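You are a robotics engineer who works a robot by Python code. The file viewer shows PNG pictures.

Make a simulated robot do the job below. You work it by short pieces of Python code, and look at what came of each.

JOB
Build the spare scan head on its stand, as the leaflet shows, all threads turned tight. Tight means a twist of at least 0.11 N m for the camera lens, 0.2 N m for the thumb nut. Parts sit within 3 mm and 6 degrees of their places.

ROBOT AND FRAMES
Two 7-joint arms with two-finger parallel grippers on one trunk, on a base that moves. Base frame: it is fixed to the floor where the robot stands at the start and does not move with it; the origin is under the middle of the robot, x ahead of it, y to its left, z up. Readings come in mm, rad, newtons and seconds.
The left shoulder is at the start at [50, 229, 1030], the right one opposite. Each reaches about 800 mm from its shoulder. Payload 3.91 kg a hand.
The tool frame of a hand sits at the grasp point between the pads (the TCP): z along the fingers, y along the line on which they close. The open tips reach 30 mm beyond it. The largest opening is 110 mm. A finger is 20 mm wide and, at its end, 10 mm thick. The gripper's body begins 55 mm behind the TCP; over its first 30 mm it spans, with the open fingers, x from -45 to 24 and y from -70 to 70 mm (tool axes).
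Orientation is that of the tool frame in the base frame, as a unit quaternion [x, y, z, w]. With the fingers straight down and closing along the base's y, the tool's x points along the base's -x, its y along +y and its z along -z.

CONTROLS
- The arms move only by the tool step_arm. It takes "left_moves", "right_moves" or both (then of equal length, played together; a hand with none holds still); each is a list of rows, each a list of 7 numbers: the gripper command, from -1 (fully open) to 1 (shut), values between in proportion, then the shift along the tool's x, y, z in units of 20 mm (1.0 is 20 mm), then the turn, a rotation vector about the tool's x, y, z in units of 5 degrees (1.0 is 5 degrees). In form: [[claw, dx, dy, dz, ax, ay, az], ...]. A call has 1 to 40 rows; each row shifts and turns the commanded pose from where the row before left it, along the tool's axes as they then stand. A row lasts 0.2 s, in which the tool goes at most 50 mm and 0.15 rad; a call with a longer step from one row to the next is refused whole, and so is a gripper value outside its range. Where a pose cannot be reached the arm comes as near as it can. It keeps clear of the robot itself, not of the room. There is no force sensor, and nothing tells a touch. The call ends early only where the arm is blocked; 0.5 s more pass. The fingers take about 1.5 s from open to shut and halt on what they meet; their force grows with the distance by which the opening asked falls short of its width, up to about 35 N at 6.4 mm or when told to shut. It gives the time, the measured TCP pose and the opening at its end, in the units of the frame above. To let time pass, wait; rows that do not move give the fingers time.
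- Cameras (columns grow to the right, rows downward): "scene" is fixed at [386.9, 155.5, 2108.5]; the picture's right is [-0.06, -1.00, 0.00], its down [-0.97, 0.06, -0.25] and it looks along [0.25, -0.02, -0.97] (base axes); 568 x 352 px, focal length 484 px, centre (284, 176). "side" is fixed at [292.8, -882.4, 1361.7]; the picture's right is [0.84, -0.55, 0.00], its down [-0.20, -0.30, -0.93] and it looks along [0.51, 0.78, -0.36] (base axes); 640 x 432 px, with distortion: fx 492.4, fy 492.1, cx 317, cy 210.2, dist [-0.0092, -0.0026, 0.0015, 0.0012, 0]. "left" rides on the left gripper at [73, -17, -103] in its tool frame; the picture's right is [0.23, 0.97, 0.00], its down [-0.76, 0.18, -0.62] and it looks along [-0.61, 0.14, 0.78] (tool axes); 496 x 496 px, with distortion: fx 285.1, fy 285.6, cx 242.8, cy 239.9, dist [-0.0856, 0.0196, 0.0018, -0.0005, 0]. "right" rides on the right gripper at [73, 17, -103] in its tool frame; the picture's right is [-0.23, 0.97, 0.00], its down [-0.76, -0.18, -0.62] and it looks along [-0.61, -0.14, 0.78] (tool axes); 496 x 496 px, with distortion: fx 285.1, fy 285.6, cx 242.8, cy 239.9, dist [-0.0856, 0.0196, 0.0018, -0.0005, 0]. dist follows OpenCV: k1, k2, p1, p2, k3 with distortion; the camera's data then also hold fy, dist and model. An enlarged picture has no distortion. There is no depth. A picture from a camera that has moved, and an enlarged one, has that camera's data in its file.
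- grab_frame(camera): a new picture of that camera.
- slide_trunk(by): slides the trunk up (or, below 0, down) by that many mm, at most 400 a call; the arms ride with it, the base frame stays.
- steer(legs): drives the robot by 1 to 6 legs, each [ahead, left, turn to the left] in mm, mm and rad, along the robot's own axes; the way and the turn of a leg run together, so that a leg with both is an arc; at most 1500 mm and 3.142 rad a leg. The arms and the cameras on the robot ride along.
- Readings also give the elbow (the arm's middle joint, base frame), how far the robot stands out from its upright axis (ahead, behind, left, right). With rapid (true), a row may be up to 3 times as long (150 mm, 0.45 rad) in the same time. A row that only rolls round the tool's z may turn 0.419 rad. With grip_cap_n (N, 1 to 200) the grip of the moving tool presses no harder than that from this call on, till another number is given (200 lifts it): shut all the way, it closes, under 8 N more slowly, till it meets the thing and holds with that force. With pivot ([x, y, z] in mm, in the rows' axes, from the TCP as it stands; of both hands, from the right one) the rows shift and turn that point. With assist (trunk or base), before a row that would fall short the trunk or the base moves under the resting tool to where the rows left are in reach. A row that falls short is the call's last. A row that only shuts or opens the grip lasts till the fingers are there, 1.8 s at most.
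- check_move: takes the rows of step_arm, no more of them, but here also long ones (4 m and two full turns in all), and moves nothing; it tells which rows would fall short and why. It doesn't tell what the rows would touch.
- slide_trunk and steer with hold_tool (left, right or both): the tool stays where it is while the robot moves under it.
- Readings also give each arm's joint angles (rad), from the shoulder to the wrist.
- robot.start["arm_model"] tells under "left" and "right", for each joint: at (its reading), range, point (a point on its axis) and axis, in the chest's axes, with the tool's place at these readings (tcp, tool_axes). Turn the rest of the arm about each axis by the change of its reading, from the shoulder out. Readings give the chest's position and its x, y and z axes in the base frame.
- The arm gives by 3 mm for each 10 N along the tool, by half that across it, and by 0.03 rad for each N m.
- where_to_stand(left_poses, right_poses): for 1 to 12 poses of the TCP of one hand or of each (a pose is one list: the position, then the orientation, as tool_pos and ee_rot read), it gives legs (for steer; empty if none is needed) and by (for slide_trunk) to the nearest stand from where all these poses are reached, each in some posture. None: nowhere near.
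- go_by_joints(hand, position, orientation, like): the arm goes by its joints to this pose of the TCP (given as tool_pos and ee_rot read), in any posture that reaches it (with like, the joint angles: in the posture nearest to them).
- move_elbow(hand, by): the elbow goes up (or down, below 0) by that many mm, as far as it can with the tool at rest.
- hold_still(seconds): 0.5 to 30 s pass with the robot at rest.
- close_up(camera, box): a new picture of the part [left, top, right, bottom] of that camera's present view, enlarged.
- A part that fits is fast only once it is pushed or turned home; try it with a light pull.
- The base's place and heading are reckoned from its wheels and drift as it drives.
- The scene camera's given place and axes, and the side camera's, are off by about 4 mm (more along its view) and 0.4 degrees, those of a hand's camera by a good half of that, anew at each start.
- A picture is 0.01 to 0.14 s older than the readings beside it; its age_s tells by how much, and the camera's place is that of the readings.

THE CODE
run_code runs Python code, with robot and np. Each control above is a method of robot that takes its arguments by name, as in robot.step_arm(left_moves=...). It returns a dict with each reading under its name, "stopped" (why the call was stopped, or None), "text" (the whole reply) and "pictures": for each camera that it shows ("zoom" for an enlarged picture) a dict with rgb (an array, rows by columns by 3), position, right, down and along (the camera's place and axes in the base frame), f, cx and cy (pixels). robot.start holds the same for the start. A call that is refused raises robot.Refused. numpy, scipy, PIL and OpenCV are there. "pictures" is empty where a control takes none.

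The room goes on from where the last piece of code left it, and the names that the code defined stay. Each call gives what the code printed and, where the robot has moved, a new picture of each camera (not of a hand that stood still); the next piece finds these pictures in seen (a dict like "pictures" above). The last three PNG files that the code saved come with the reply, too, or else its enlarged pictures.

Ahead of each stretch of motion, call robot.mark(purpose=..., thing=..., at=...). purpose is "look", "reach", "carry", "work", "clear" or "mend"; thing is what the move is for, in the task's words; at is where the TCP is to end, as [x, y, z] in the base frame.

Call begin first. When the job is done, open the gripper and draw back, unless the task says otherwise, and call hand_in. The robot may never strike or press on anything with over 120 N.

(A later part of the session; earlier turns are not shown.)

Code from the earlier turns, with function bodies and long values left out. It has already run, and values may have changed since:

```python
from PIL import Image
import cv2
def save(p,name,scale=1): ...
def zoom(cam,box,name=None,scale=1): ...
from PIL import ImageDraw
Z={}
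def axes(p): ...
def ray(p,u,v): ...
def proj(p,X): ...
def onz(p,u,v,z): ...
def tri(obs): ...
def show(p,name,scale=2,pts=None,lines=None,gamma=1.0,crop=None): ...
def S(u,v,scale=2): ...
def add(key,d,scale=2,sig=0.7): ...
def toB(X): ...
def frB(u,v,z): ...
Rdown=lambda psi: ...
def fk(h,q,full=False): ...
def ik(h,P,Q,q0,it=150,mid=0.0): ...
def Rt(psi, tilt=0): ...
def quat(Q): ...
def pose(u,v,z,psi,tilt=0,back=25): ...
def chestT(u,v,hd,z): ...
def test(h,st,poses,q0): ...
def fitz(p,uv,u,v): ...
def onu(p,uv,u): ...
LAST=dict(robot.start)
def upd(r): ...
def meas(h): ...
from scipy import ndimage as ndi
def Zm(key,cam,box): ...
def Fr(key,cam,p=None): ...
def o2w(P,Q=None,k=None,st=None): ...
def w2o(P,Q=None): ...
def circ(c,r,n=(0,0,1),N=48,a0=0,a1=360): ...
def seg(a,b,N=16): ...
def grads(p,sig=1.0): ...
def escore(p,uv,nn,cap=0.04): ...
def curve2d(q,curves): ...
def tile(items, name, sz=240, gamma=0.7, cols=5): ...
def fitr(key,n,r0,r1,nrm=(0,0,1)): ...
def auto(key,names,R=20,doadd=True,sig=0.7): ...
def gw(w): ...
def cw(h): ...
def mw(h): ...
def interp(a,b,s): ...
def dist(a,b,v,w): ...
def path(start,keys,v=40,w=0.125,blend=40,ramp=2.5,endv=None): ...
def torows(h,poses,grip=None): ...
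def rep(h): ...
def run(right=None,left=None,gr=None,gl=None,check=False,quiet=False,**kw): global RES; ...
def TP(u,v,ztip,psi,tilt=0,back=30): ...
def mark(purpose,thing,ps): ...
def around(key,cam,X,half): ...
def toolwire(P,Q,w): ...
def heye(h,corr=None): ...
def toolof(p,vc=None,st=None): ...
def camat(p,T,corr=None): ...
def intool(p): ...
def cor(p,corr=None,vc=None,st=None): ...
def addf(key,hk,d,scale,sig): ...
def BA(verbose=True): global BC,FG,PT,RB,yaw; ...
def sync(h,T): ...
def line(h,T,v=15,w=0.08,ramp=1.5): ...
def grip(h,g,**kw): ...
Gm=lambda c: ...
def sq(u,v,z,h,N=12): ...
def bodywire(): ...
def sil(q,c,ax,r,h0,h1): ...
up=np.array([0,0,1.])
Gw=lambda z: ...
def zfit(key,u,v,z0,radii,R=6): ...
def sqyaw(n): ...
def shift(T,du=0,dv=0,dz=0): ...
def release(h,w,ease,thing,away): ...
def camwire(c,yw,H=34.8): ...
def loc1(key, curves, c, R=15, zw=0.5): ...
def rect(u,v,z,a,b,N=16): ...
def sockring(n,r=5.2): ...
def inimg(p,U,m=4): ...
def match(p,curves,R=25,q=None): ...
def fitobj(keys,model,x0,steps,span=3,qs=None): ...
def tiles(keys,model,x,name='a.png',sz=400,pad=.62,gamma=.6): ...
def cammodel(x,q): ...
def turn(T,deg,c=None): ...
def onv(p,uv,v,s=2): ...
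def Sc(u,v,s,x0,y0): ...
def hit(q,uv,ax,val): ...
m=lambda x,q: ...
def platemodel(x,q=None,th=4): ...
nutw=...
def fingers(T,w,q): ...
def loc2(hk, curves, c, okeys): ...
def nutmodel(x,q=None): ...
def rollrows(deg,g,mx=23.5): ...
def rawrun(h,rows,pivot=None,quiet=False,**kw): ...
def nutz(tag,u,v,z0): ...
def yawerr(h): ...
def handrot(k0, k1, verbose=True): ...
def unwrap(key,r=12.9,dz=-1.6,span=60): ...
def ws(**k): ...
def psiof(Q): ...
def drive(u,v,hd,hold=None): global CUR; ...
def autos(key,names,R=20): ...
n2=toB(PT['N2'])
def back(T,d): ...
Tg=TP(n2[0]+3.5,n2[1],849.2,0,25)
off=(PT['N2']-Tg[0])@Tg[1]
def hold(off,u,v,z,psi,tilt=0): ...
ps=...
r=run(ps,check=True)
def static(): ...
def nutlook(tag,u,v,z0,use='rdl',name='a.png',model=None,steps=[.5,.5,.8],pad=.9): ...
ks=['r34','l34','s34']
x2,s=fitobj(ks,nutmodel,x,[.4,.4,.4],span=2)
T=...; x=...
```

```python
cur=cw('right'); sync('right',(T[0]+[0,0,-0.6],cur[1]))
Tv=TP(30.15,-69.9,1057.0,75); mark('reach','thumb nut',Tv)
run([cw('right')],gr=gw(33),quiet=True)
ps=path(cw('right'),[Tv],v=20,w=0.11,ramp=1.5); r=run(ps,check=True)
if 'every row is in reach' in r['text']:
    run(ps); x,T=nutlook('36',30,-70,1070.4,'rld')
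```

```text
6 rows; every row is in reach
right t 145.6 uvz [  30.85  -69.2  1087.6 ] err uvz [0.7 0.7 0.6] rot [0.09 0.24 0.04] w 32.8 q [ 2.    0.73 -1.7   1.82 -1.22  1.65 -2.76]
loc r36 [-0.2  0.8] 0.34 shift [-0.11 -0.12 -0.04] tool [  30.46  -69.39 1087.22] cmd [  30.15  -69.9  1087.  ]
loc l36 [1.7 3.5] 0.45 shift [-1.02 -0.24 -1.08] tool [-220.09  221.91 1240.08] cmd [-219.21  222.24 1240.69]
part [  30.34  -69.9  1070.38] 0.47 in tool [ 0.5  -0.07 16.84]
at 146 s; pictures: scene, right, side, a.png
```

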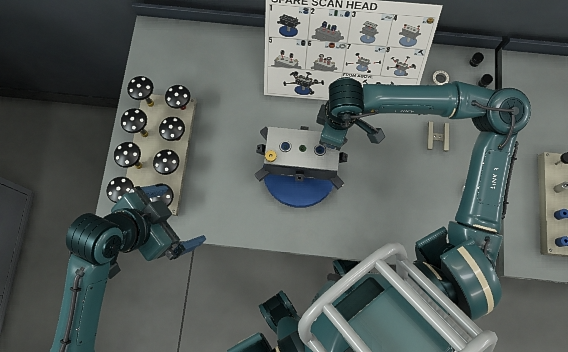

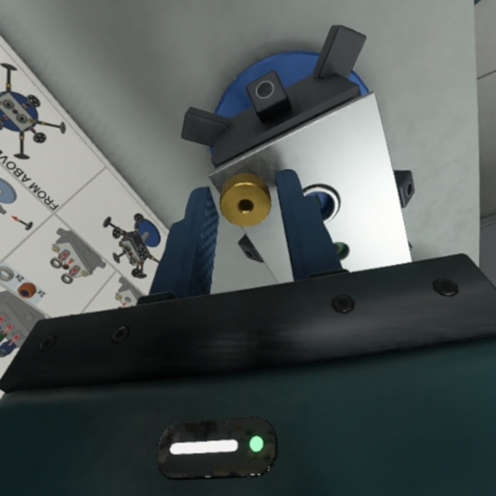

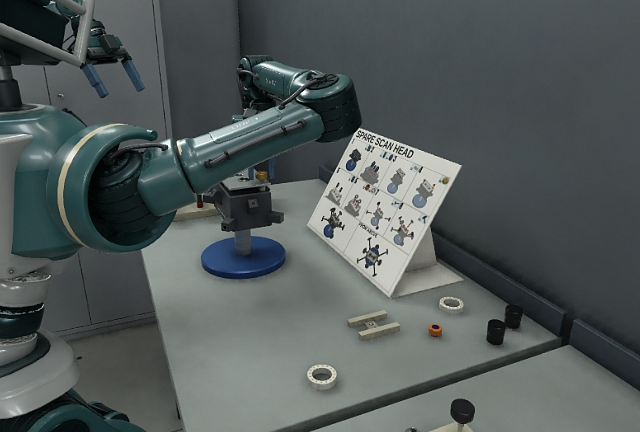

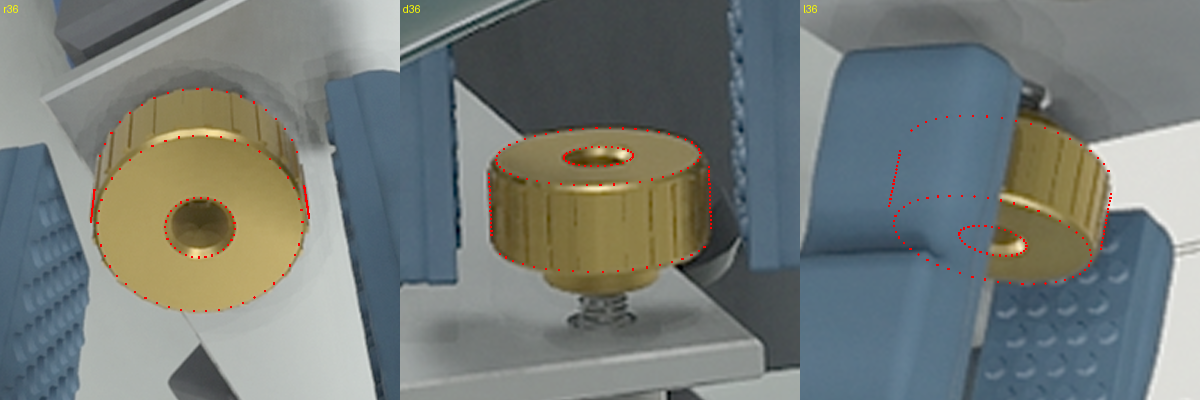

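```python
mark('work','thumb nut',shift(cw('right'),dz=-3))
rawrun('right',[[gw(33),0.4/20,0,0,0,0,0],[1,0,0,0,0,0,0],[1,0,0,2.0/20,0,0,0]]+rollrows(330,1))
z=1070.4; x,s=nutz('37',30.2,-69.9,z-.9); print('nut z',x,s)
if z-x[1]>0.4:
    z=x[1]
    for i in range(5):
        dz=float(np.clip(toB(cw('right')[0])[2]-30-1053.8,0,0.9)) if i else 0
        rawrun('right',[[gw(32),0,0,0,0,0,0]]+([[gw(32),0,0,dz/20,0,0,-1]]+rollrows(-325,gw(32)) if dz>0.05 else rollrows(-330,gw(32)))+[[1,0,0,0,0,0,0]],quiet=True)
        rawrun('right',rollrows(330,1))
        x,s=nutz('37',30.2,-69.9,z-.7); print('nut z',x,s); dzz=z-x[1]; z=x[1]
        if dzz<0.7: break
x,T=nutlook('38',30,-70,z,'rld')
```

```text
right t 149.9 uvz [  30.59  -69.45 1085.1 ] err uvz [0.54 0.84 0.1 ] rot [-0.    0.   -0.13] w 23.8 q [ 2.42  0.59 -2.25  1.83 -0.93  1.32  2.83]
nut z [  30.21 1069.55] 0.4188101058795496
right t 158.9 uvz [  30.14  -70.43 1083.3 ] err uvz [ 0.1  -0.15 -1.7 ] rot [0.06 0.1  0.03] w 23.5 q [ 2.4   0.61 -2.23  1.83 -0.95  1.33  2.84]
nut z [  30.18 1068.54] 0.40711321146821533
right t 167.1 uvz [  31.38  -69.92 1083.7 ] err uvz [ 1.33  0.36 -0.4 ] rot [ 0.28  0.23 -0.37] w 23.5 q [ 2.41  0.6  -2.24  1.83 -0.94  1.32  2.84]
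nut z [  30.14 1067.67] 0.41970520094129016
right t 175.4 uvz [  31.52  -70.2  1083.5 ] err uvz [ 1.48  0.08 -0.3 ] rot [ 0.22  0.13 -0.45] w 23.6 q [ 2.4   0.6  -2.23  1.83 -0.95  1.33  2.85]
nut z [  30.22 1066.74] 0.42048937892973093
right t 183.5 uvz [  30.82  -70.83 1083.6 ] err uvz [ 0.77 -0.54 -0.2 ] rot [ 0.12  0.19 -0.29] w 23.5 q [ 2.38  0.61 -2.2   1.83 -0.96  1.34  2.85]
nut z [  30.16 1065.82] 0.4286201158790389
right t 192.0 uvz [  31.03  -69.07 1084.5 ] err uvz [0.99 1.22 0.7 ] rot [-0.1   0.06  0.28] w 23.7 q [ 2.38  0.61 -2.2   1.83 -0.96  1.35  2.84]
nut z [  30.09 1065.34] 0.4270947807848825
loc r38 [-2.1  6.2] 0.28 shift [-0.37 -1.24 -0.33] tool [  30.48  -71.13 1084.54] cmd [  30.05  -70.29 1083.8 ]
loc l38 [-0.6  2.6] 0.46 shift [-0.29  0.36 -0.94] tool [-219.88  222.04 1240.51] cmd [-219.21  222.24 1240.69]
part [  30.26  -69.9  1065.24] 0.46 in tool [-1.28 -0.15 19.29]
at 192 s; pictures: scene, right, side, a.png
```

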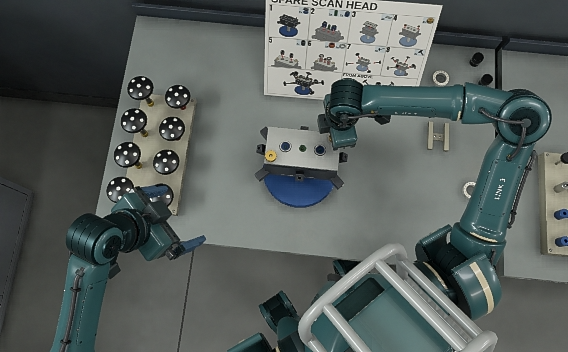

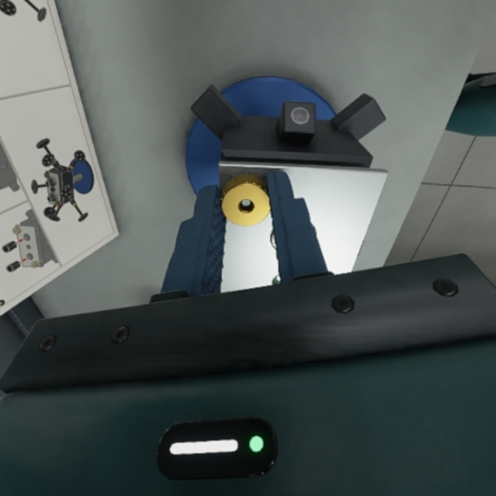

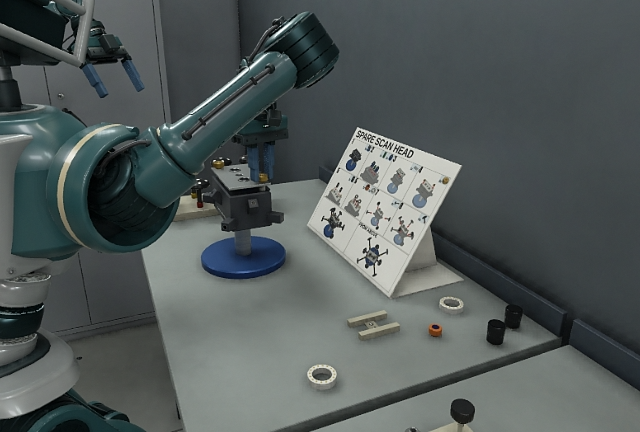

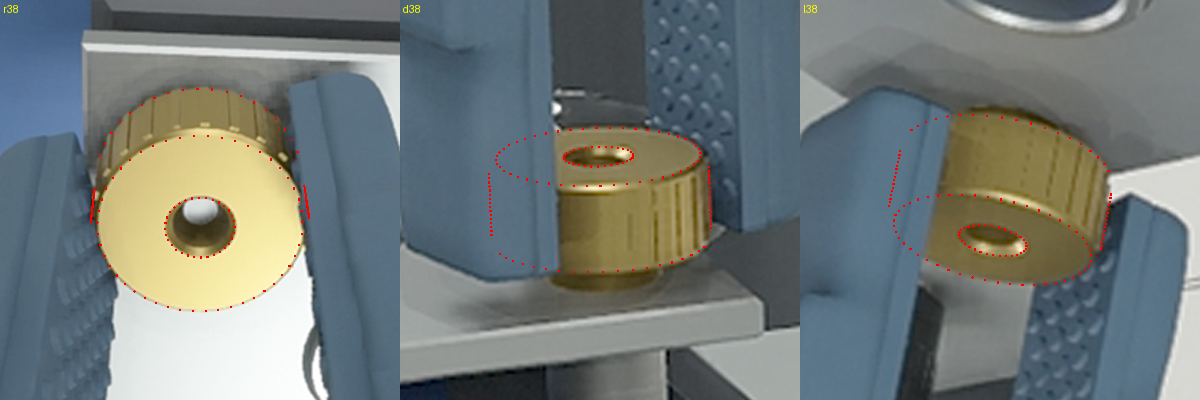

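```python
l2=toB(PT['L2']); l1=toB(PT['L1'])
p0=psiof(cw('right')[1]); p0=p0-360 if p0>0 else p0; print(p0)
mark('clear','thumb nut',shift(cw('right'),dz=40))
run([cw('right')],gr=gw(48),quiet=True)
ps=path(cw('right'),[shift(cw('right'),dz=40),TP(120,-250,1085,p0+110),TP(l2[0]-25,l2[1]+20,975,-45),TP(l2[0],l2[1],940,-35),TP(l2[0],l2[1],895,-35)],v=40,w=0.26,blend=35)
r=run(ps,check=True)
def lensmodel(x,q=None):
    c=frB(*x[:3]); L=[circ(c,14.1),circ(c,11.3)]
    if q is not None: L+=sil(q,c,up,15.6,-3,-19)+sil(q,c,up,15.0,-22,-31)
    return L
if 'every row is in reach' in r['text']:
    mark('reach','camera lens',ps[-1]); run(ps,rapid=True)
    p=around('r39','right',PT['L2'],60); d=around('d39','side',PT['L2']+[0,0,5],36)
    show(cor(p),'a.png',1.3,lines=lensmodel(l2,cor(p)),gamma=.45); show(cor(d),'b.png',1.2,lines=fingers(toolof(p),LAST['right_width'],cor(d))+lensmodel(l2,cor(d)),gamma=.5)
```

```text
-255.0
21 rows; every row is in reach
right t 198.1 uvz [ 312.56 -493.44  923.9 ] err uvz [-1.14  0.75 -1.1 ] rot [-0.03 -0.11 -0.33] w 48.1 q [ 1.77  1.24 -2.1   0.78 -1.28  1.39 -2.42]
at 198 s; pictures: scene, right, side, a.png, b.png
```

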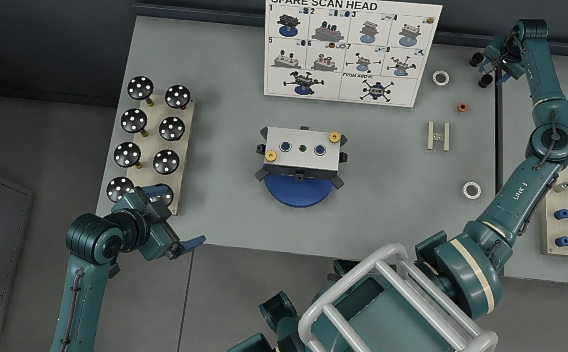

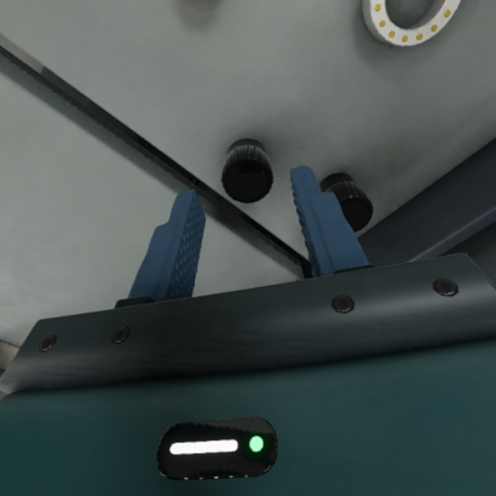

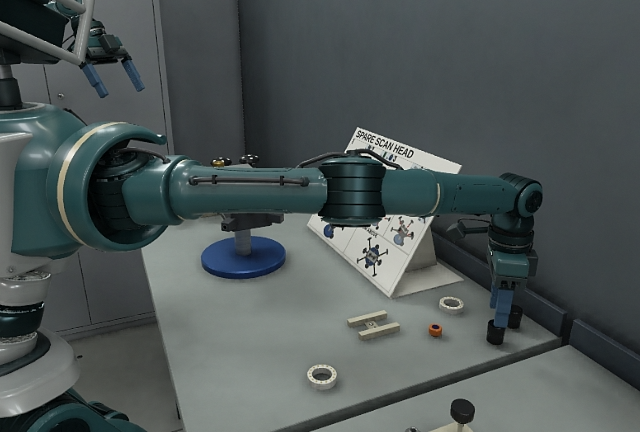

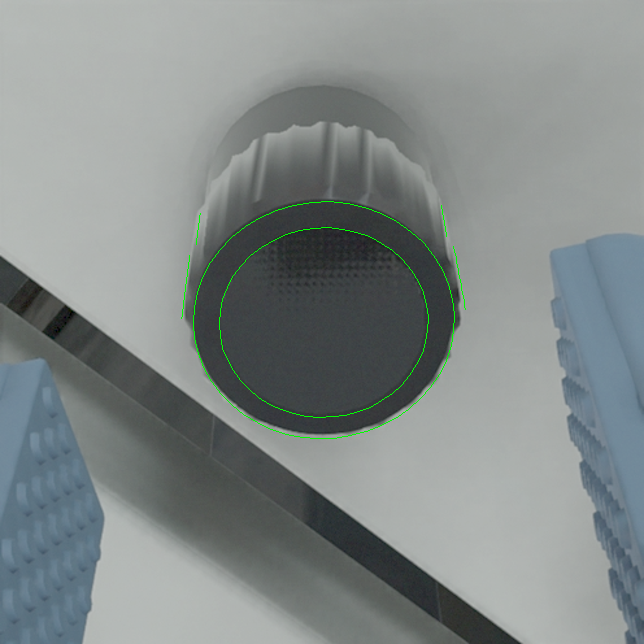

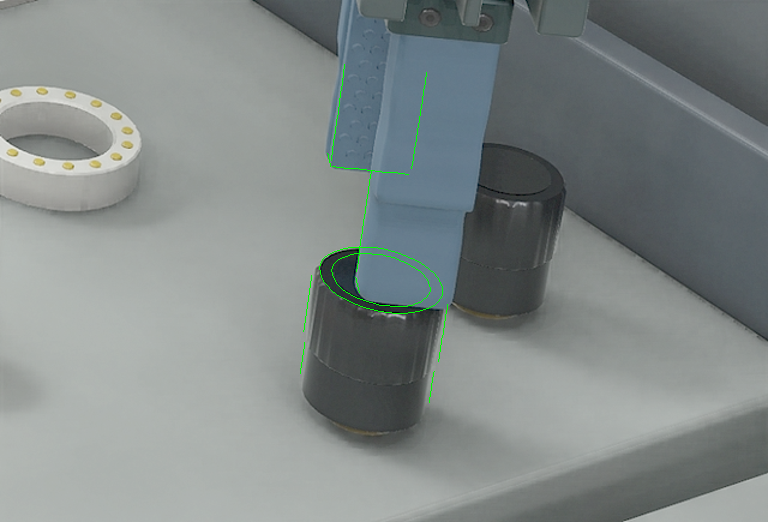

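```python
def lensmodel(x,q=None):
    c=frB(*x[:3]); L=[circ(c,13.9),circ(c,11.3)]
    if q is not None:
        L+=sil(q,c,up,15.1,-3,-19)+sil(q,c,up,14.5,-22,-31)
        v=np.array(q['position'])-c; a=np.degrees(np.arctan2(v[1],v[0])); t=np.radians(np.linspace(a-70,a+70,24)); L.append(c+np.c_[14.3*np.cos(t),14.3*np.sin(t),-32.5+0*t])
    return L
T=loc1('r39',lensmodel(l2,cor(p))[:4],PT['L2'],6)
sync('right',(T[0],cw('right')[1]))
Tg=TP(l2[0],l2[1],l2[2]-15.5,-35); mark('reach','camera lens',Tg)
run(line('right',Tg,v=14),quiet=True); grip('right',1)
off=np.array([0,0,14.5])
ps=path(cw('right'),[hold(off,l2[0]-5,l2[1],950,-35),hold(off,160,-330,1110,10),hold(off,10,10,1135,60),hold(off,0.1,40,1125,68),hold(off,0.1,40,1094,68)],blend=50)
r=run(ps,check=True)
def static(): return platemodel([0.1,-0.1,1050.3,0.05])[3:]+[circ(frB(0.1,-40,1051.8),10.6)]+[sockring('sF',5.0),sockring('sR',5.0)]+[circ(frB(u,v,1065.2),r) for u,v in((-30,70.3),(30.2,-69.9)) for r in(12,4.1)]
if 26<LAST['right_width']<33 and 'every row is in reach' in r['text']:
    mark('carry','camera lens',ps[-1]); run(ps)
    c=toB(mw('right')[0]+mw('right')[1]@off); x,T=nutlook('40',*c,model=lensmodel,pad=.8)
```

```text
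loc r39 [-1.3 -2.6] 0.35 shift [ 0.39 -0.16  0.05] tool [ 312.39 -494.31  924.11] cmd [ 313.7  -494.19  925.  ]
right t 199.9 uvz [ 313.91 -493.62  894.2 ] err uvz [0.21 0.57 0.23] rot [ 0.09 -0.14  0.03] w 28.5 q [ 1.67  1.21 -2.09  0.73 -1.23  1.32 -2.45]
22 rows; every row is in reach
right t 204.7 uvz [   2.91   40.3  1108.8 ] err uvz [2.81 0.3  0.3 ] rot [0.   0.   0.01] w 28.5 q [ 2.05  0.35 -1.75  1.48 -1.13  1.6  -2.62]
loc r40 [-2.8  1.4] 0.48 shift [-0.69  0.11 -0.07] tool [   2.64   40.69 1108.99] cmd [   0.1   40.  1108.5]
loc l40 [-1.1  2.9] 0.47 shift [-0.26  0.5  -0.85] tool [-219.4   222.46 1240.29] cmd [-219.21  222.24 1240.69]
part [   2.7    40.64 1093.1 ] 0.3 in tool [ 0.02 -0.08 15.9 ]
at 205 s; pictures: scene, right, side, a.png
```

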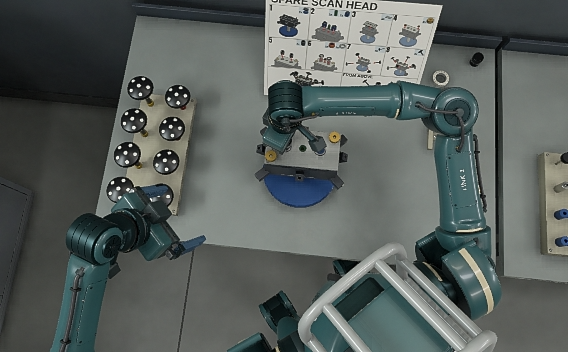

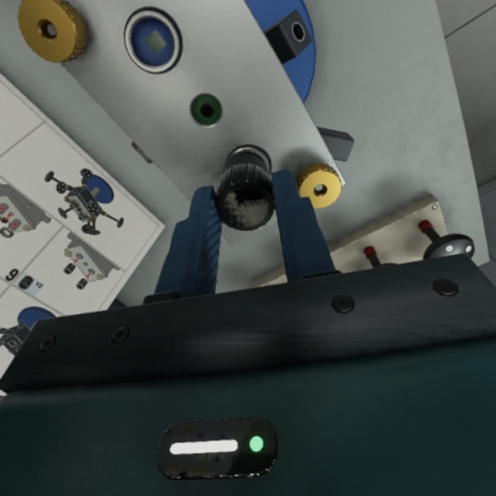

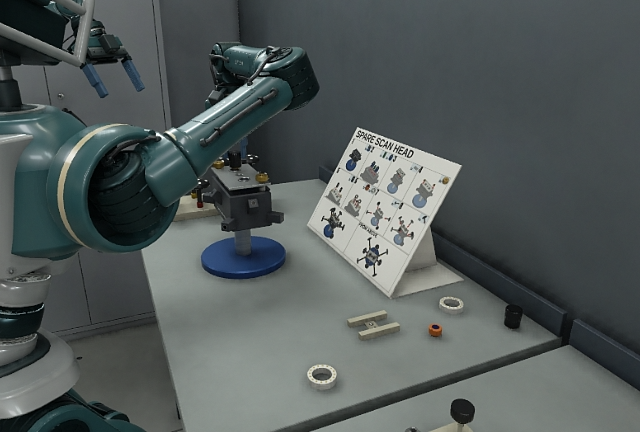

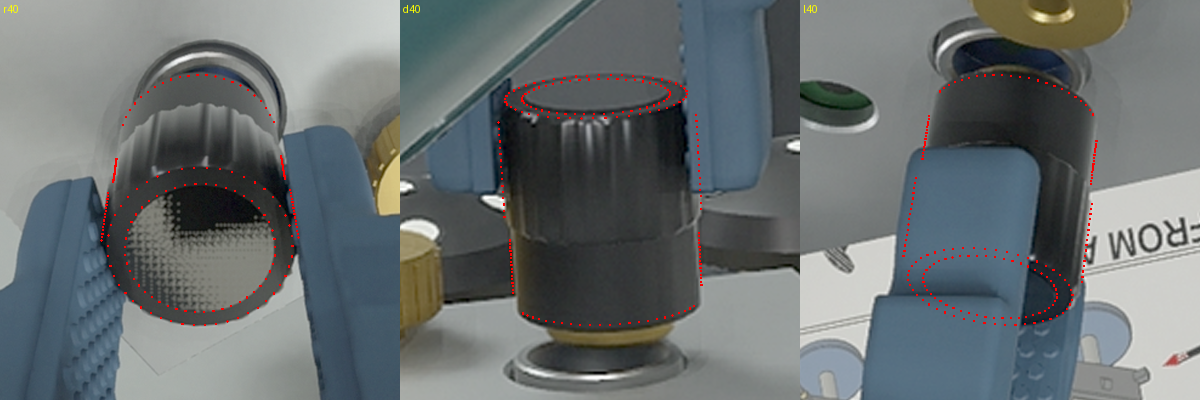

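```python
sync('right',(T[0],cw('right')[1]))
T1=shift(cw('right'),0.15-x[0],40.05-x[1],-2); T2=shift(T1,dz=-(x[2]-2-1086.0))
mark('carry','camera lens',T2); run(path(cw('right'),[T1,T2],v=2.5,blend=0.7,ramp=1.2))
c=toB(mw('right')[0])-[0,0,15.9]; x,T=nutlook('41',0.1,40,c[2],model=lensmodel,pad=.8)
```

```text
right t 205.9 uvz [   0.56   39.81 1103.6 ] err uvz [ 0.47 -0.3   1.7 ] rot [ 0.09  0.07 -0.15] w 28.5 q [ 2.04  0.36 -1.75  1.5  -1.13  1.59 -2.61]
loc r41 [-1.9 -1.4] 0.46 shift [-0.17  0.49  0.07] tool [   0.22   40.28 1104.12] cmd [   0.09   40.11 1101.9 ]
loc l41 [1.1 3.6] 0.48 shift [-0.78 -0.05 -0.95] tool [-219.9   222.09 1240.22] cmd [-219.21  222.24 1240.69]
part [  -0.03   39.57 1089.36] 0.3 in tool [ 0.76 -0.07 14.76]
at 206 s; pictures: scene, right, side, a.png
```

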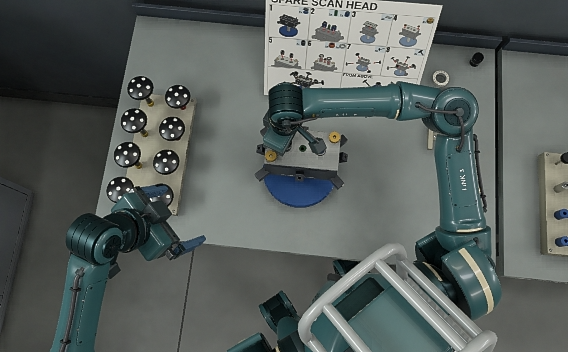

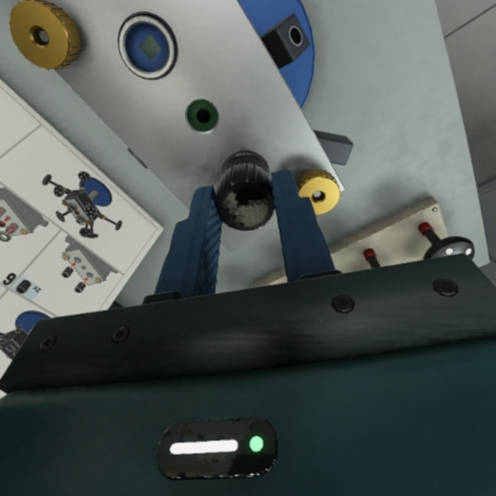

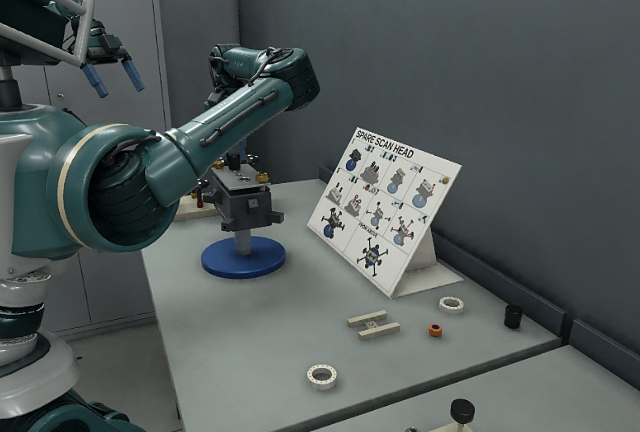

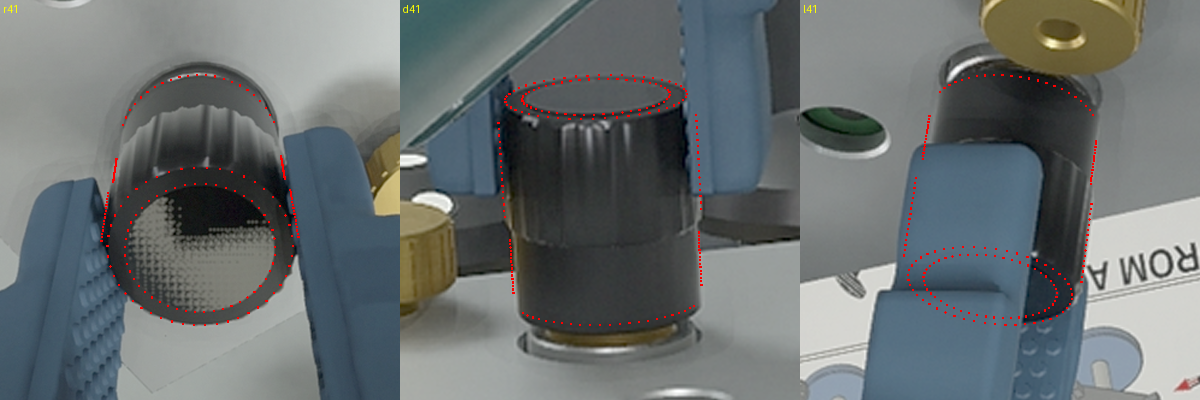

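```python
def lensz(tag,u,v,z0):
    d=around('d'+tag,'side',frB(u,v,z0-15),36)
    return fitobj(['d'+tag],lambda x,q:lensmodel([x[0],v,x[1]],q),[u,z0],[.25,.5],span=2)
print(lensz('42',0.1,40,1088.8))
mark('work','camera lens',cw('right'))
rawrun('right',rollrows(320,1))
print(lensz('43',0.1,40,1088))
def gap(keys,u,v,name='a.png'):
    it=[(Z[k],k,[],proj(cor(Z[k]),frB(u,v,1056))[0],52) for k in keys]; tile(it,name,400,.6)
gap(['d42','d43'],0.1,40)
```

```text
(array([   0.13, 1088.77]), np.float64(0.3498294828714265))
right t 209.3 uvz [  -0.92   40.78 1104.  ] err uvz [-1.01  0.67  2.1 ] rot [ 0.04 -0.16 -0.37] w 28.8 q [ 2.43  0.17 -2.33  1.5  -0.64  1.26  2.71]
(array([  -0.02, 1088.06]), np.float64(0.30068993396729726))
at 209 s; pictures: scene, right, side, a.png
```

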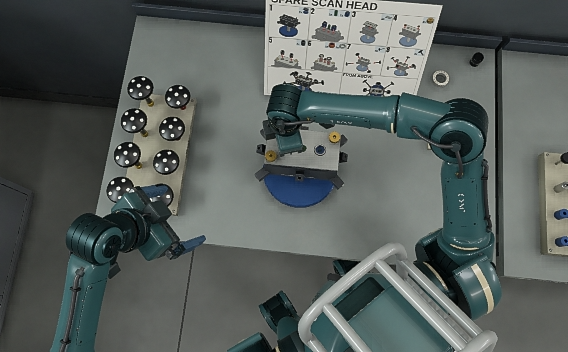

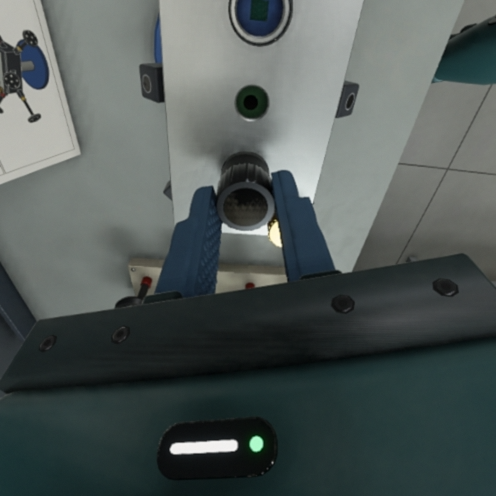

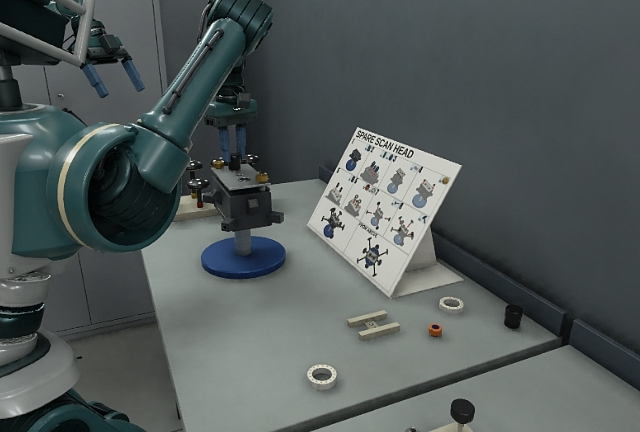

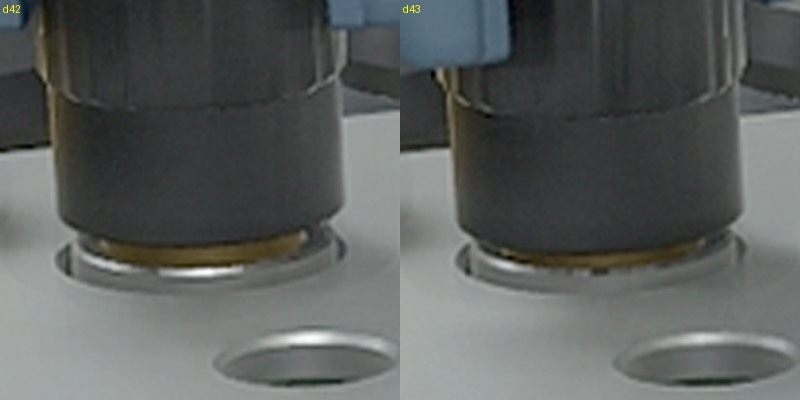

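```python
z=1088.06; mark('work','camera lens',cw('right')); keys=[]
for i in range(6):
    rawrun('right',[[gw(37),0,0,0,0,0,0]]+rollrows(-330,gw(37)),quiet=True)
    rawrun('right',[[1,0,0,0,0,0,0]]+rollrows(330,1),grip_cap_n=24)
    x,s=lensz('44_%d'%i,0.1,40,z-.55); print('lens z',x,s); dzz=z-x[1]; z=x[1]; keys.append('d44_%d'%i)
    if dzz<0.45: break
gap(keys[-3:],0.1,40)
```

```text
right t 217.6 uvz [   1.35   38.11 1101.  ] err uvz [ 1.25 -1.99 -0.9 ] rot [-0.06 -0.1  -0.12] w 28.5 q [ 2.41  0.18 -2.31  1.51 -0.66  1.26  2.72]
lens z [  -0.08 1087.45] 0.31156154534857455
right t 225.8 uvz [   2.27   38.67 1101.  ] err uvz [ 2.18 -1.43 -0.9 ] rot [-0.16 -0.04 -0.21] w 28.8 q [ 2.4   0.19 -2.29  1.51 -0.68  1.27  2.73]
lens z [  -0.21 1087.44] 0.3056974072109689
at 226 s; pictures: scene, side, a.png
```

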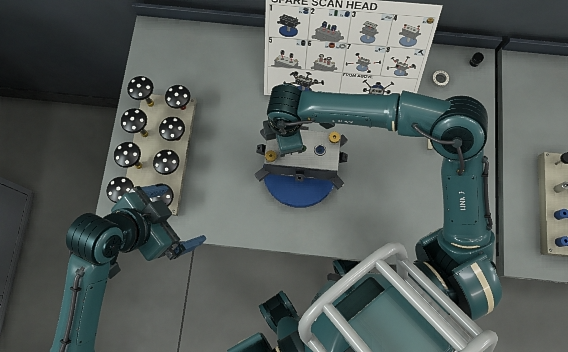

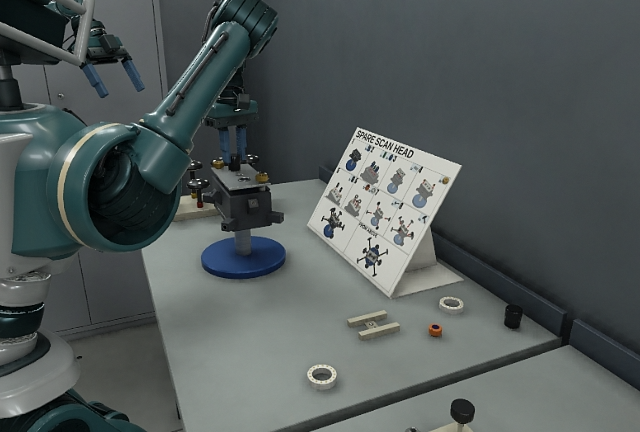

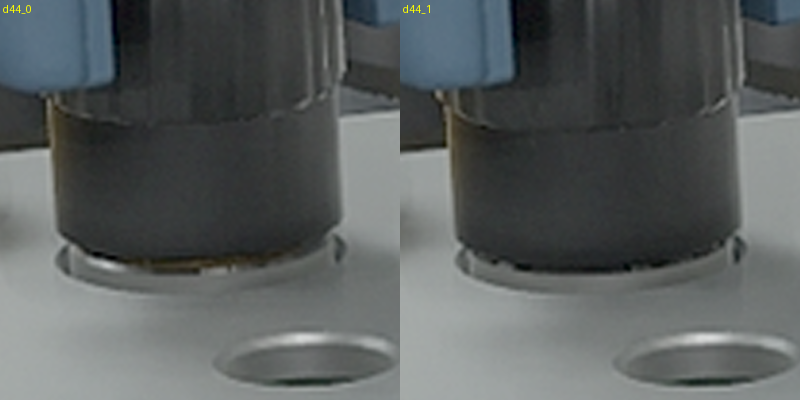

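```python
def vprof(key,u,v,r,zs,span=25):
    p=Z[key]; q=cor(p); c=frB(u,v,0); w=np.array(q['position'])-c; a=np.arctan2(w[1],w[0])+np.radians(np.linspace(-span,span,25))
    g=(np.asarray(p['rgb']).astype(float).mean(2)/255)**.5; out=[]
    for z in zs:
        uv=proj(q,np.c_[c[0]+r*np.cos(a),c[1]+r*np.sin(a),z+0*a]); out.append(ndi.map_coordinates(g,[uv[:,1],uv[:,0]],order=1).mean())
    return np.array(out)
def profplot(keys,u,v,name='a.png'):
    zs=np.arange(1048,1092,0.05); ims=[]
    for k in keys:
        p=Z[k]; q=cor(p); c=frB(u,v,0); w=np.array(q['position'])-c; a=np.arctan2(w[1],w[0])+np.radians(np.linspace(-35,35,150))
        X=np.stack([np.tile(c[0]+14.5*np.cos(a),len(zs)),np.tile(c[1]+14.5*np.sin(a),len(zs)),np.repeat(zs[::-1],len(a))],1); uv=proj(q,X).reshape(len(zs),len(a),2).astype(np.float32)
        ims.append(cv2.remap(np.asarray(p['rgb']).astype(np.uint8),uv[...,0],uv[...,1],cv2.INTER_CUBIC))
    im=Image.fromarray(((np.hstack(ims)/255.)**.5*255).astype(np.uint8)); d=ImageDraw.Draw(im)
    for z in range(1050,1092,2):
        y=(zs[-1]-z)/0.05; d.text((0,y-5),str(z),fill=(255,255,0))
        for i in range(1,len(keys)+1): d.line([150*i-8,y,150*i+8,y],fill=(255,0,0))
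    im.save(name)
profplot(['d42','d43','d44_0','d44_1'],0.1,40)
```

```text
at 226 s; pictures: a.png
```

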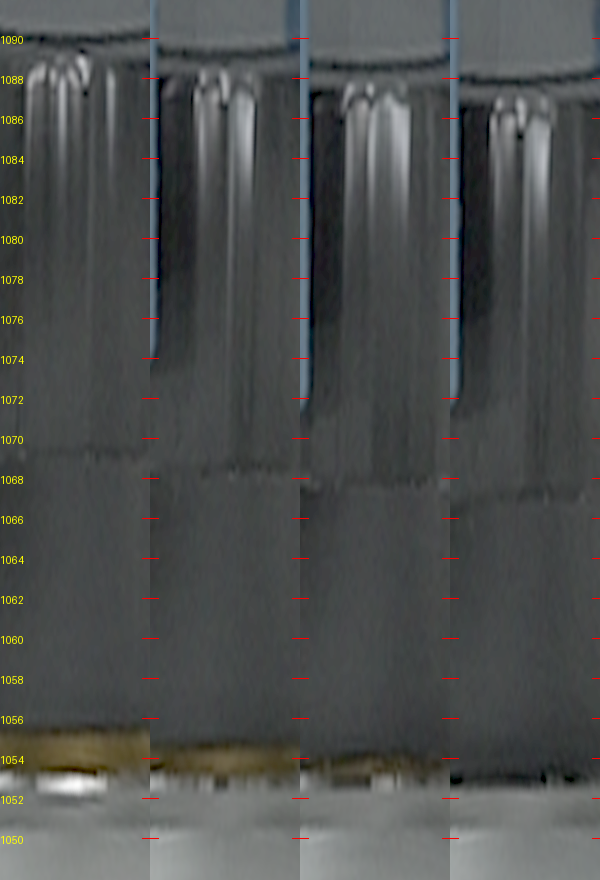

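```python
def lensline(key,u,v,lo,hi):
    zs=np.arange(lo,hi,0.02); pr=vprof(key,u,v,14.5,zs,15); i=pr.argmin(); k=(np.abs(zs-zs[i])<0.25); c=np.polyfit(zs[k]-zs[i],pr[k],2); return zs[i]-c[1]/2/c[0]
print([round(lensline(k,0.1,40,z-.6,z+.6),2) for k,z in(('d42',1090),('d43',1089.25),('d44_0',1088.55),('d44_1',1087.85))])
z=1087.85; keys=['d44_1']
for i in range(4):
    rawrun('right',[[gw(37),0,0,0,0,0,0]]+rollrows(-330,gw(37)),quiet=True)
    rawrun('right',[[1,0,0,0,0,0,0]]+rollrows(330,1),grip_cap_n=24)
    k='d45_%d'%i; around(k,'side',frB(0.1,40,1072),36); keys.append(k); zn=lensline(k,0.1,40,z-0.95,z+0.3); print('lens line',zn); dzz=z-zn; z=zn
    if dzz<0.58: break
profplot(keys,0.1,40)
```

```text
[np.float64(1089.93), np.float64(1089.16), np.float64(1088.61), np.float64(1087.89)]
right t 234.5 uvz [   0.34   39.26 1101.5 ] err uvz [ 0.25 -0.84 -0.4 ] rot [ 0.23 -0.28  0.2 ] w 29.0 q [ 2.39  0.2  -2.27  1.51 -0.7   1.28  2.74]
lens line 1087.6725432471776
at 235 s; pictures: scene, side, a.png
```

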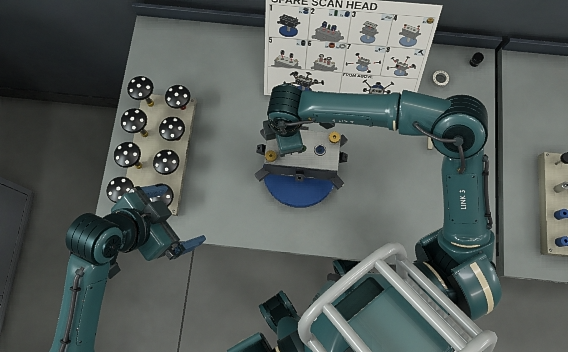

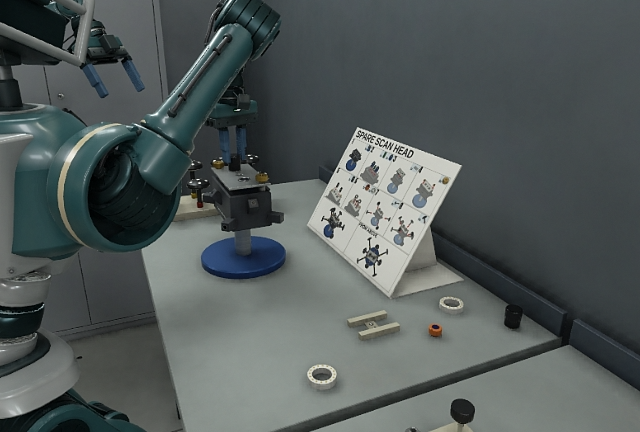

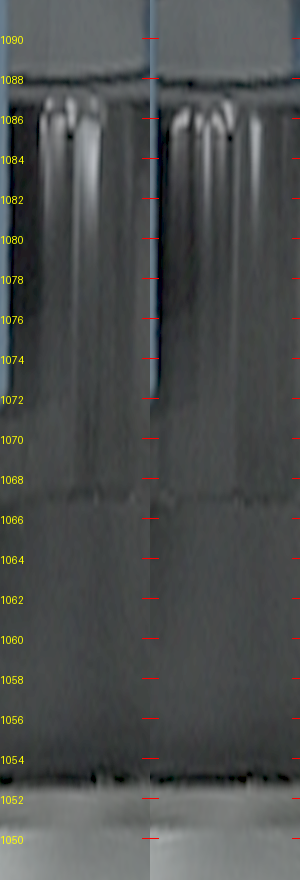

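```python
p0=psiof(cw('right')[1]); p0=p0-360 if p0>0 else p0; print(p0)
mark('clear','camera lens',shift(cw('right'),dz=40))
run([cw('right')],gr=gw(46),quiet=True,grip_cap_n=200)
Tg=TP(l1[0]+2,l1[1],l1[2]-15.0,-12,20)
ps=path(cw('right'),[shift(cw('right'),dz=42),TP(120,-230,1100,p0+110),TP(290,-440,1000,-40,14),back(Tg,80),back(Tg,34)],v=40,w=0.26,blend=35)
r=run(ps,check=True)
if 'every row is in reach' in r['text']:
    mark('reach','camera lens',ps[-1]); run(ps,rapid=True)
    p=around('r46','right',PT['L1'],60); d=around('d46','side',PT['L1']+[0,0,5],36)
    T=loc1('r46',lensmodel(l1,cor(p)),PT['L1'],15)
    show(cor(p),'a.png',1,lines=lensmodel(l1,cor(p)),gamma=.45); show(cor(d),'b.png',1,lines=fingers(toolof(p),LAST['right_width'],cor(d))+lensmodel(l1,cor(d)),gamma=.5)
```

```text
-251.99999999999994
21 rows; every row is in reach
right t 240.0 uvz [ 356.35 -466.59  924.7 ] err uvz [-2.03 -2.07 -0.06] rot [-0.06 -0.05 -0.11] w 45.8 q [ 1.85  1.29 -2.15  1.03 -1.53  1.04 -2.56]
loc r46 [ 5.3 -1.6] 0.3 shift [-0.11 -0.8   0.04] tool [ 355.9  -467.28  924.59] cmd [ 358.38 -464.52  924.76]
at 240 s; pictures: scene, right, side, a.png, b.png
```

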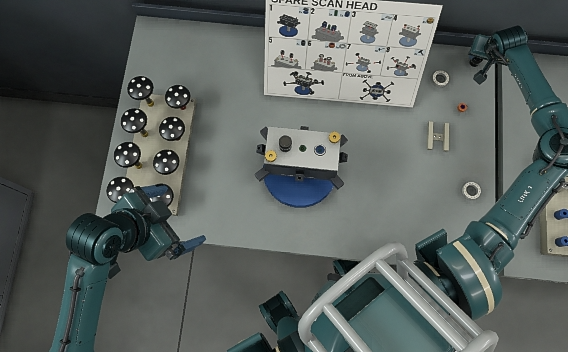

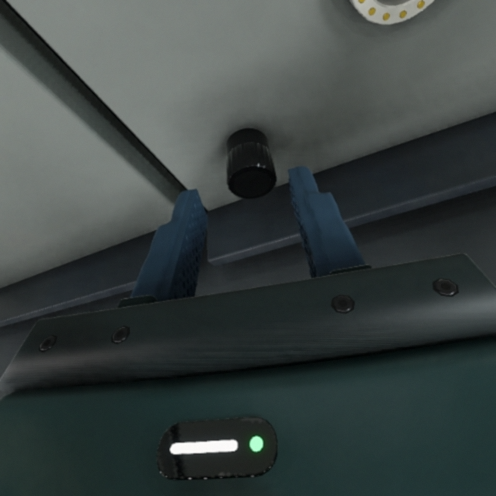

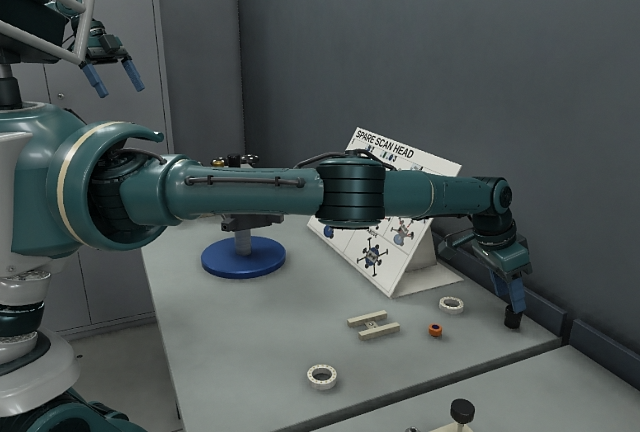

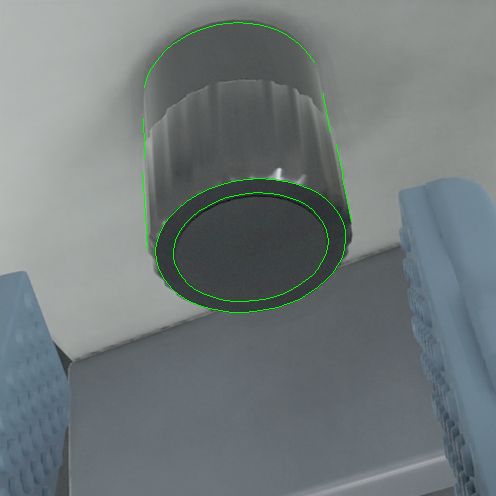

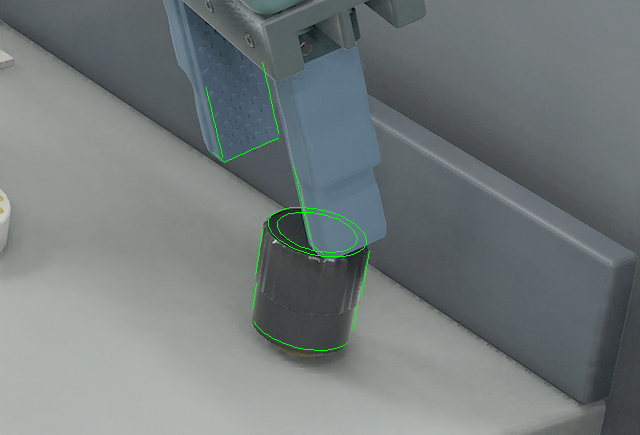

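```python
sync('right',(T[0],cw('right')[1])); mark('reach','camera lens',Tg)
run(line('right',Tg,v=14),quiet=True); grip('right',1)
off=(PT['L1']-Tg[0])@Tg[1]
ps=path(cw('right'),[hold(off,l1[0]-15,l1[1],935,-12,20),hold(off,280,-440,1020,-5,20),hold(off,140,-300,1120,25,20),hold(off,5,-60,1132,62,20),hold(off,0.1,-40,1120,66,20),hold(off,0.1,-40,1094,66,20)],blend=45)
r=run(ps,check=True)
def static(): return platemodel([0.1,-0.1,1050.3,0.05])[4:]+[sockring('sF',5.0),sockring('sR',5.0)]+[circ(frB(u,v,1065.2),r) for u,v in((-30,70.3),(30.2,-69.9)) for r in(12,4.1)]+[circ(frB(0,40,1086.6),13.9)]
if 26<LAST['right_width']<33 and 'every row is in reach' in r['text']:
    mark('carry','camera lens',ps[-1]); run(ps)
    c=toB(mw('right')[0]+mw('right')[1]@off); x,T=nutlook('47',*c,'rls',model=lensmodel,pad=.8)
```

```text
right t 241.8 uvz [ 370.54 -465.35  892.4 ] err uvz [ 0.78  1.59 -0.41] rot [-0.04 -0.05 -0.23] w 28.5 q [ 1.7   1.2  -2.14  0.89 -1.42  0.95 -2.62]
21 rows; every row is in reach
right t 246.4 uvz [  -2.09  -43.66 1107.9 ] err uvz [1.57 3.76 0.71] rot [-0.09 -0.18 -0.5 ] w 28.5 q [ 2.13  0.8  -1.73  2.06 -1.35  1.35 -2.41]
loc r47 [-3.2 -0. ] 0.22 shift [-0.54  0.43  0.03] tool [  -2.72  -44.12 1107.95] cmd [  -3.66  -47.42 1107.19]
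loc l47 [-0.1  6.3] 0.35 shift [-1.01  0.48 -1.97] tool [-219.67  222.66 1239.48] cmd [-219.21  222.24 1240.69]
part [   0.61  -37.02 1094.3 ] 0.28 in tool [-2.72 -0.03 15.51]
at 246 s; pictures: scene, right, side, a.png
```

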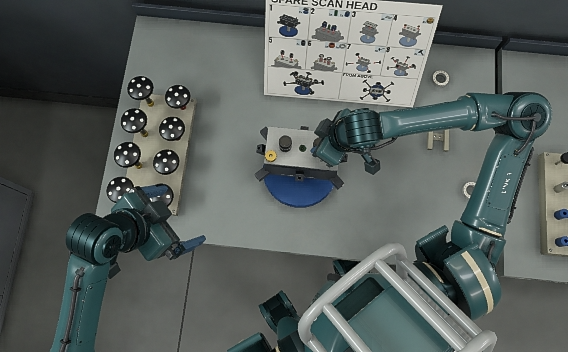

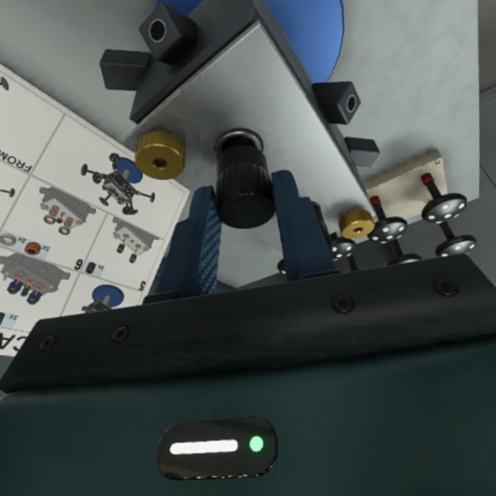

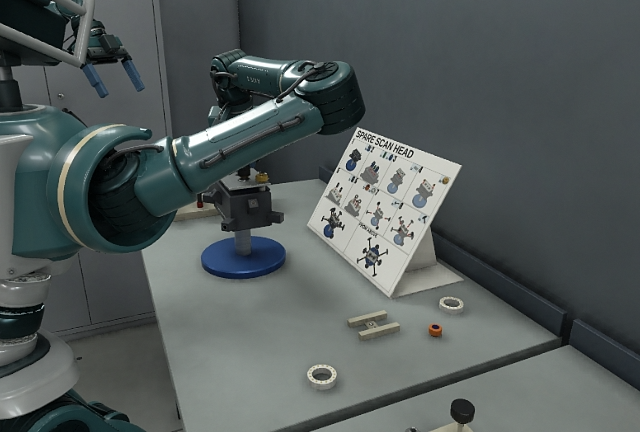

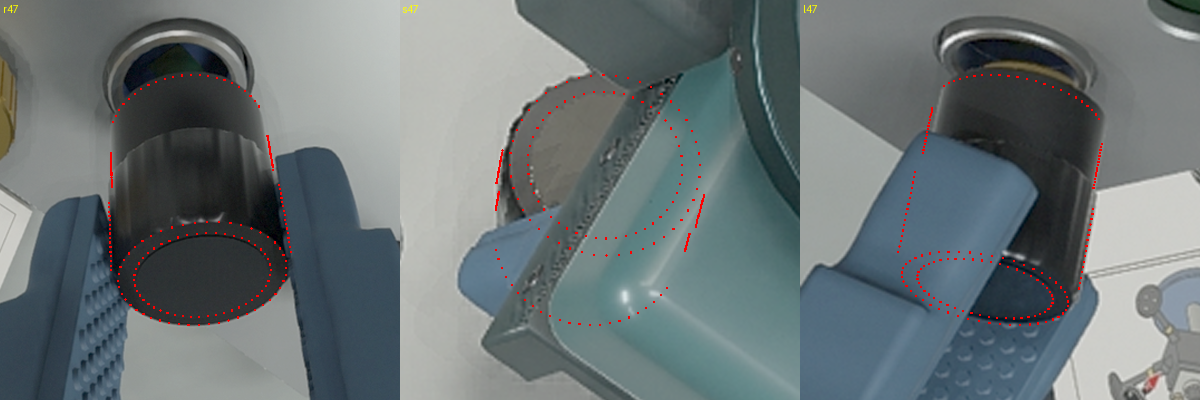

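```python
near=lambda:[circ(frB(0.1,-40,1051.8),10.6),circ(frB(0.1,-40,1050.3),14.1)]+[circ(frB(30.2,-69.9,1065.2),r) for r in(12,4.1)]+[platemodel([0.1,-0.1,1050.3,0.05])[4]]+platemodel([0.1,-0.1,1050.3,0.05])[5:]
T=loc1('r47',near(),frB(0,-40,1052),6,.7); loc1('l47',near(),frB(0,-40,1052),6,1.)
ks=['r47','l47','s47']; x,s=fitobj(ks,lensmodel,x,[.4,.4,.4],span=2); print(x,s,(frB(*x)-T[0])@T[1])
m=lambda x,q:lensmodel(x,q)+near()[:2]; tiles(ks,m,x,'b.png',360,pad=.7)
```

```text
loc r47 [ 0.3 -0.3] 0.29 shift [0.09 0.01 0.02] tool [  -2.63  -44.12 1107.97] cmd [  -3.66  -47.42 1107.19]
loc l47 [-0.  -0.9] 0.33 shift [ 0.15 -0.06  0.28] tool [-219.52  222.6  1239.76] cmd [-219.21  222.24 1240.69]
[   0.52  -37.03 1094.37] 0.2892235406390984 [-2.65  0.13 15.43]
at 246 s; pictures: b.png
```

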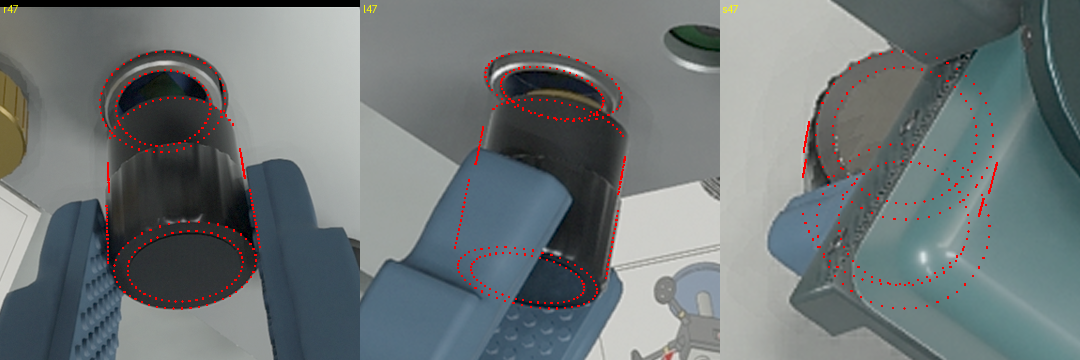

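```python
sync('right',(T[0],cw('right')[1]))
T1=shift(cw('right'),0.15-x[0],-40.0-x[1],-2.3); T2=shift(T1,dz=-(x[2]-2.3-1087.0))
mark('carry','camera lens',T2); run(path(cw('right'),[T1,T2],v=2.5,blend=0.7,ramp=1.2))
x,T=nutlook('48',0.1,-40,1088.8,'rls',model=lensmodel,pad=.8,steps=[.3,.3,.4])
```

```text
right t 247.6 uvz [  -2.84  -47.03 1102.7 ] err uvz [0.15 0.06 2.1 ] rot [ 0.15 -0.13 -0.47] w 28.5 q [ 2.12  0.81 -1.73  2.08 -1.36  1.34 -2.41]
loc r48 [-4.4 -1.4] 0.22 shift [-0.56  0.79  0.16] tool [  -3.11  -47.26 1102.81] cmd [  -3.    -47.09 1100.6 ]
loc l48 [-1.6  5.6] 0.35 shift [-0.55  0.83 -1.86] tool [-219.51  222.33 1239.07] cmd [-219.21  222.24 1240.69]
part [   0.16  -40.42 1089.14] 0.29 in tool [-2.42 -0.13 15.44]
at 248 s; pictures: scene, right, side, a.png
```

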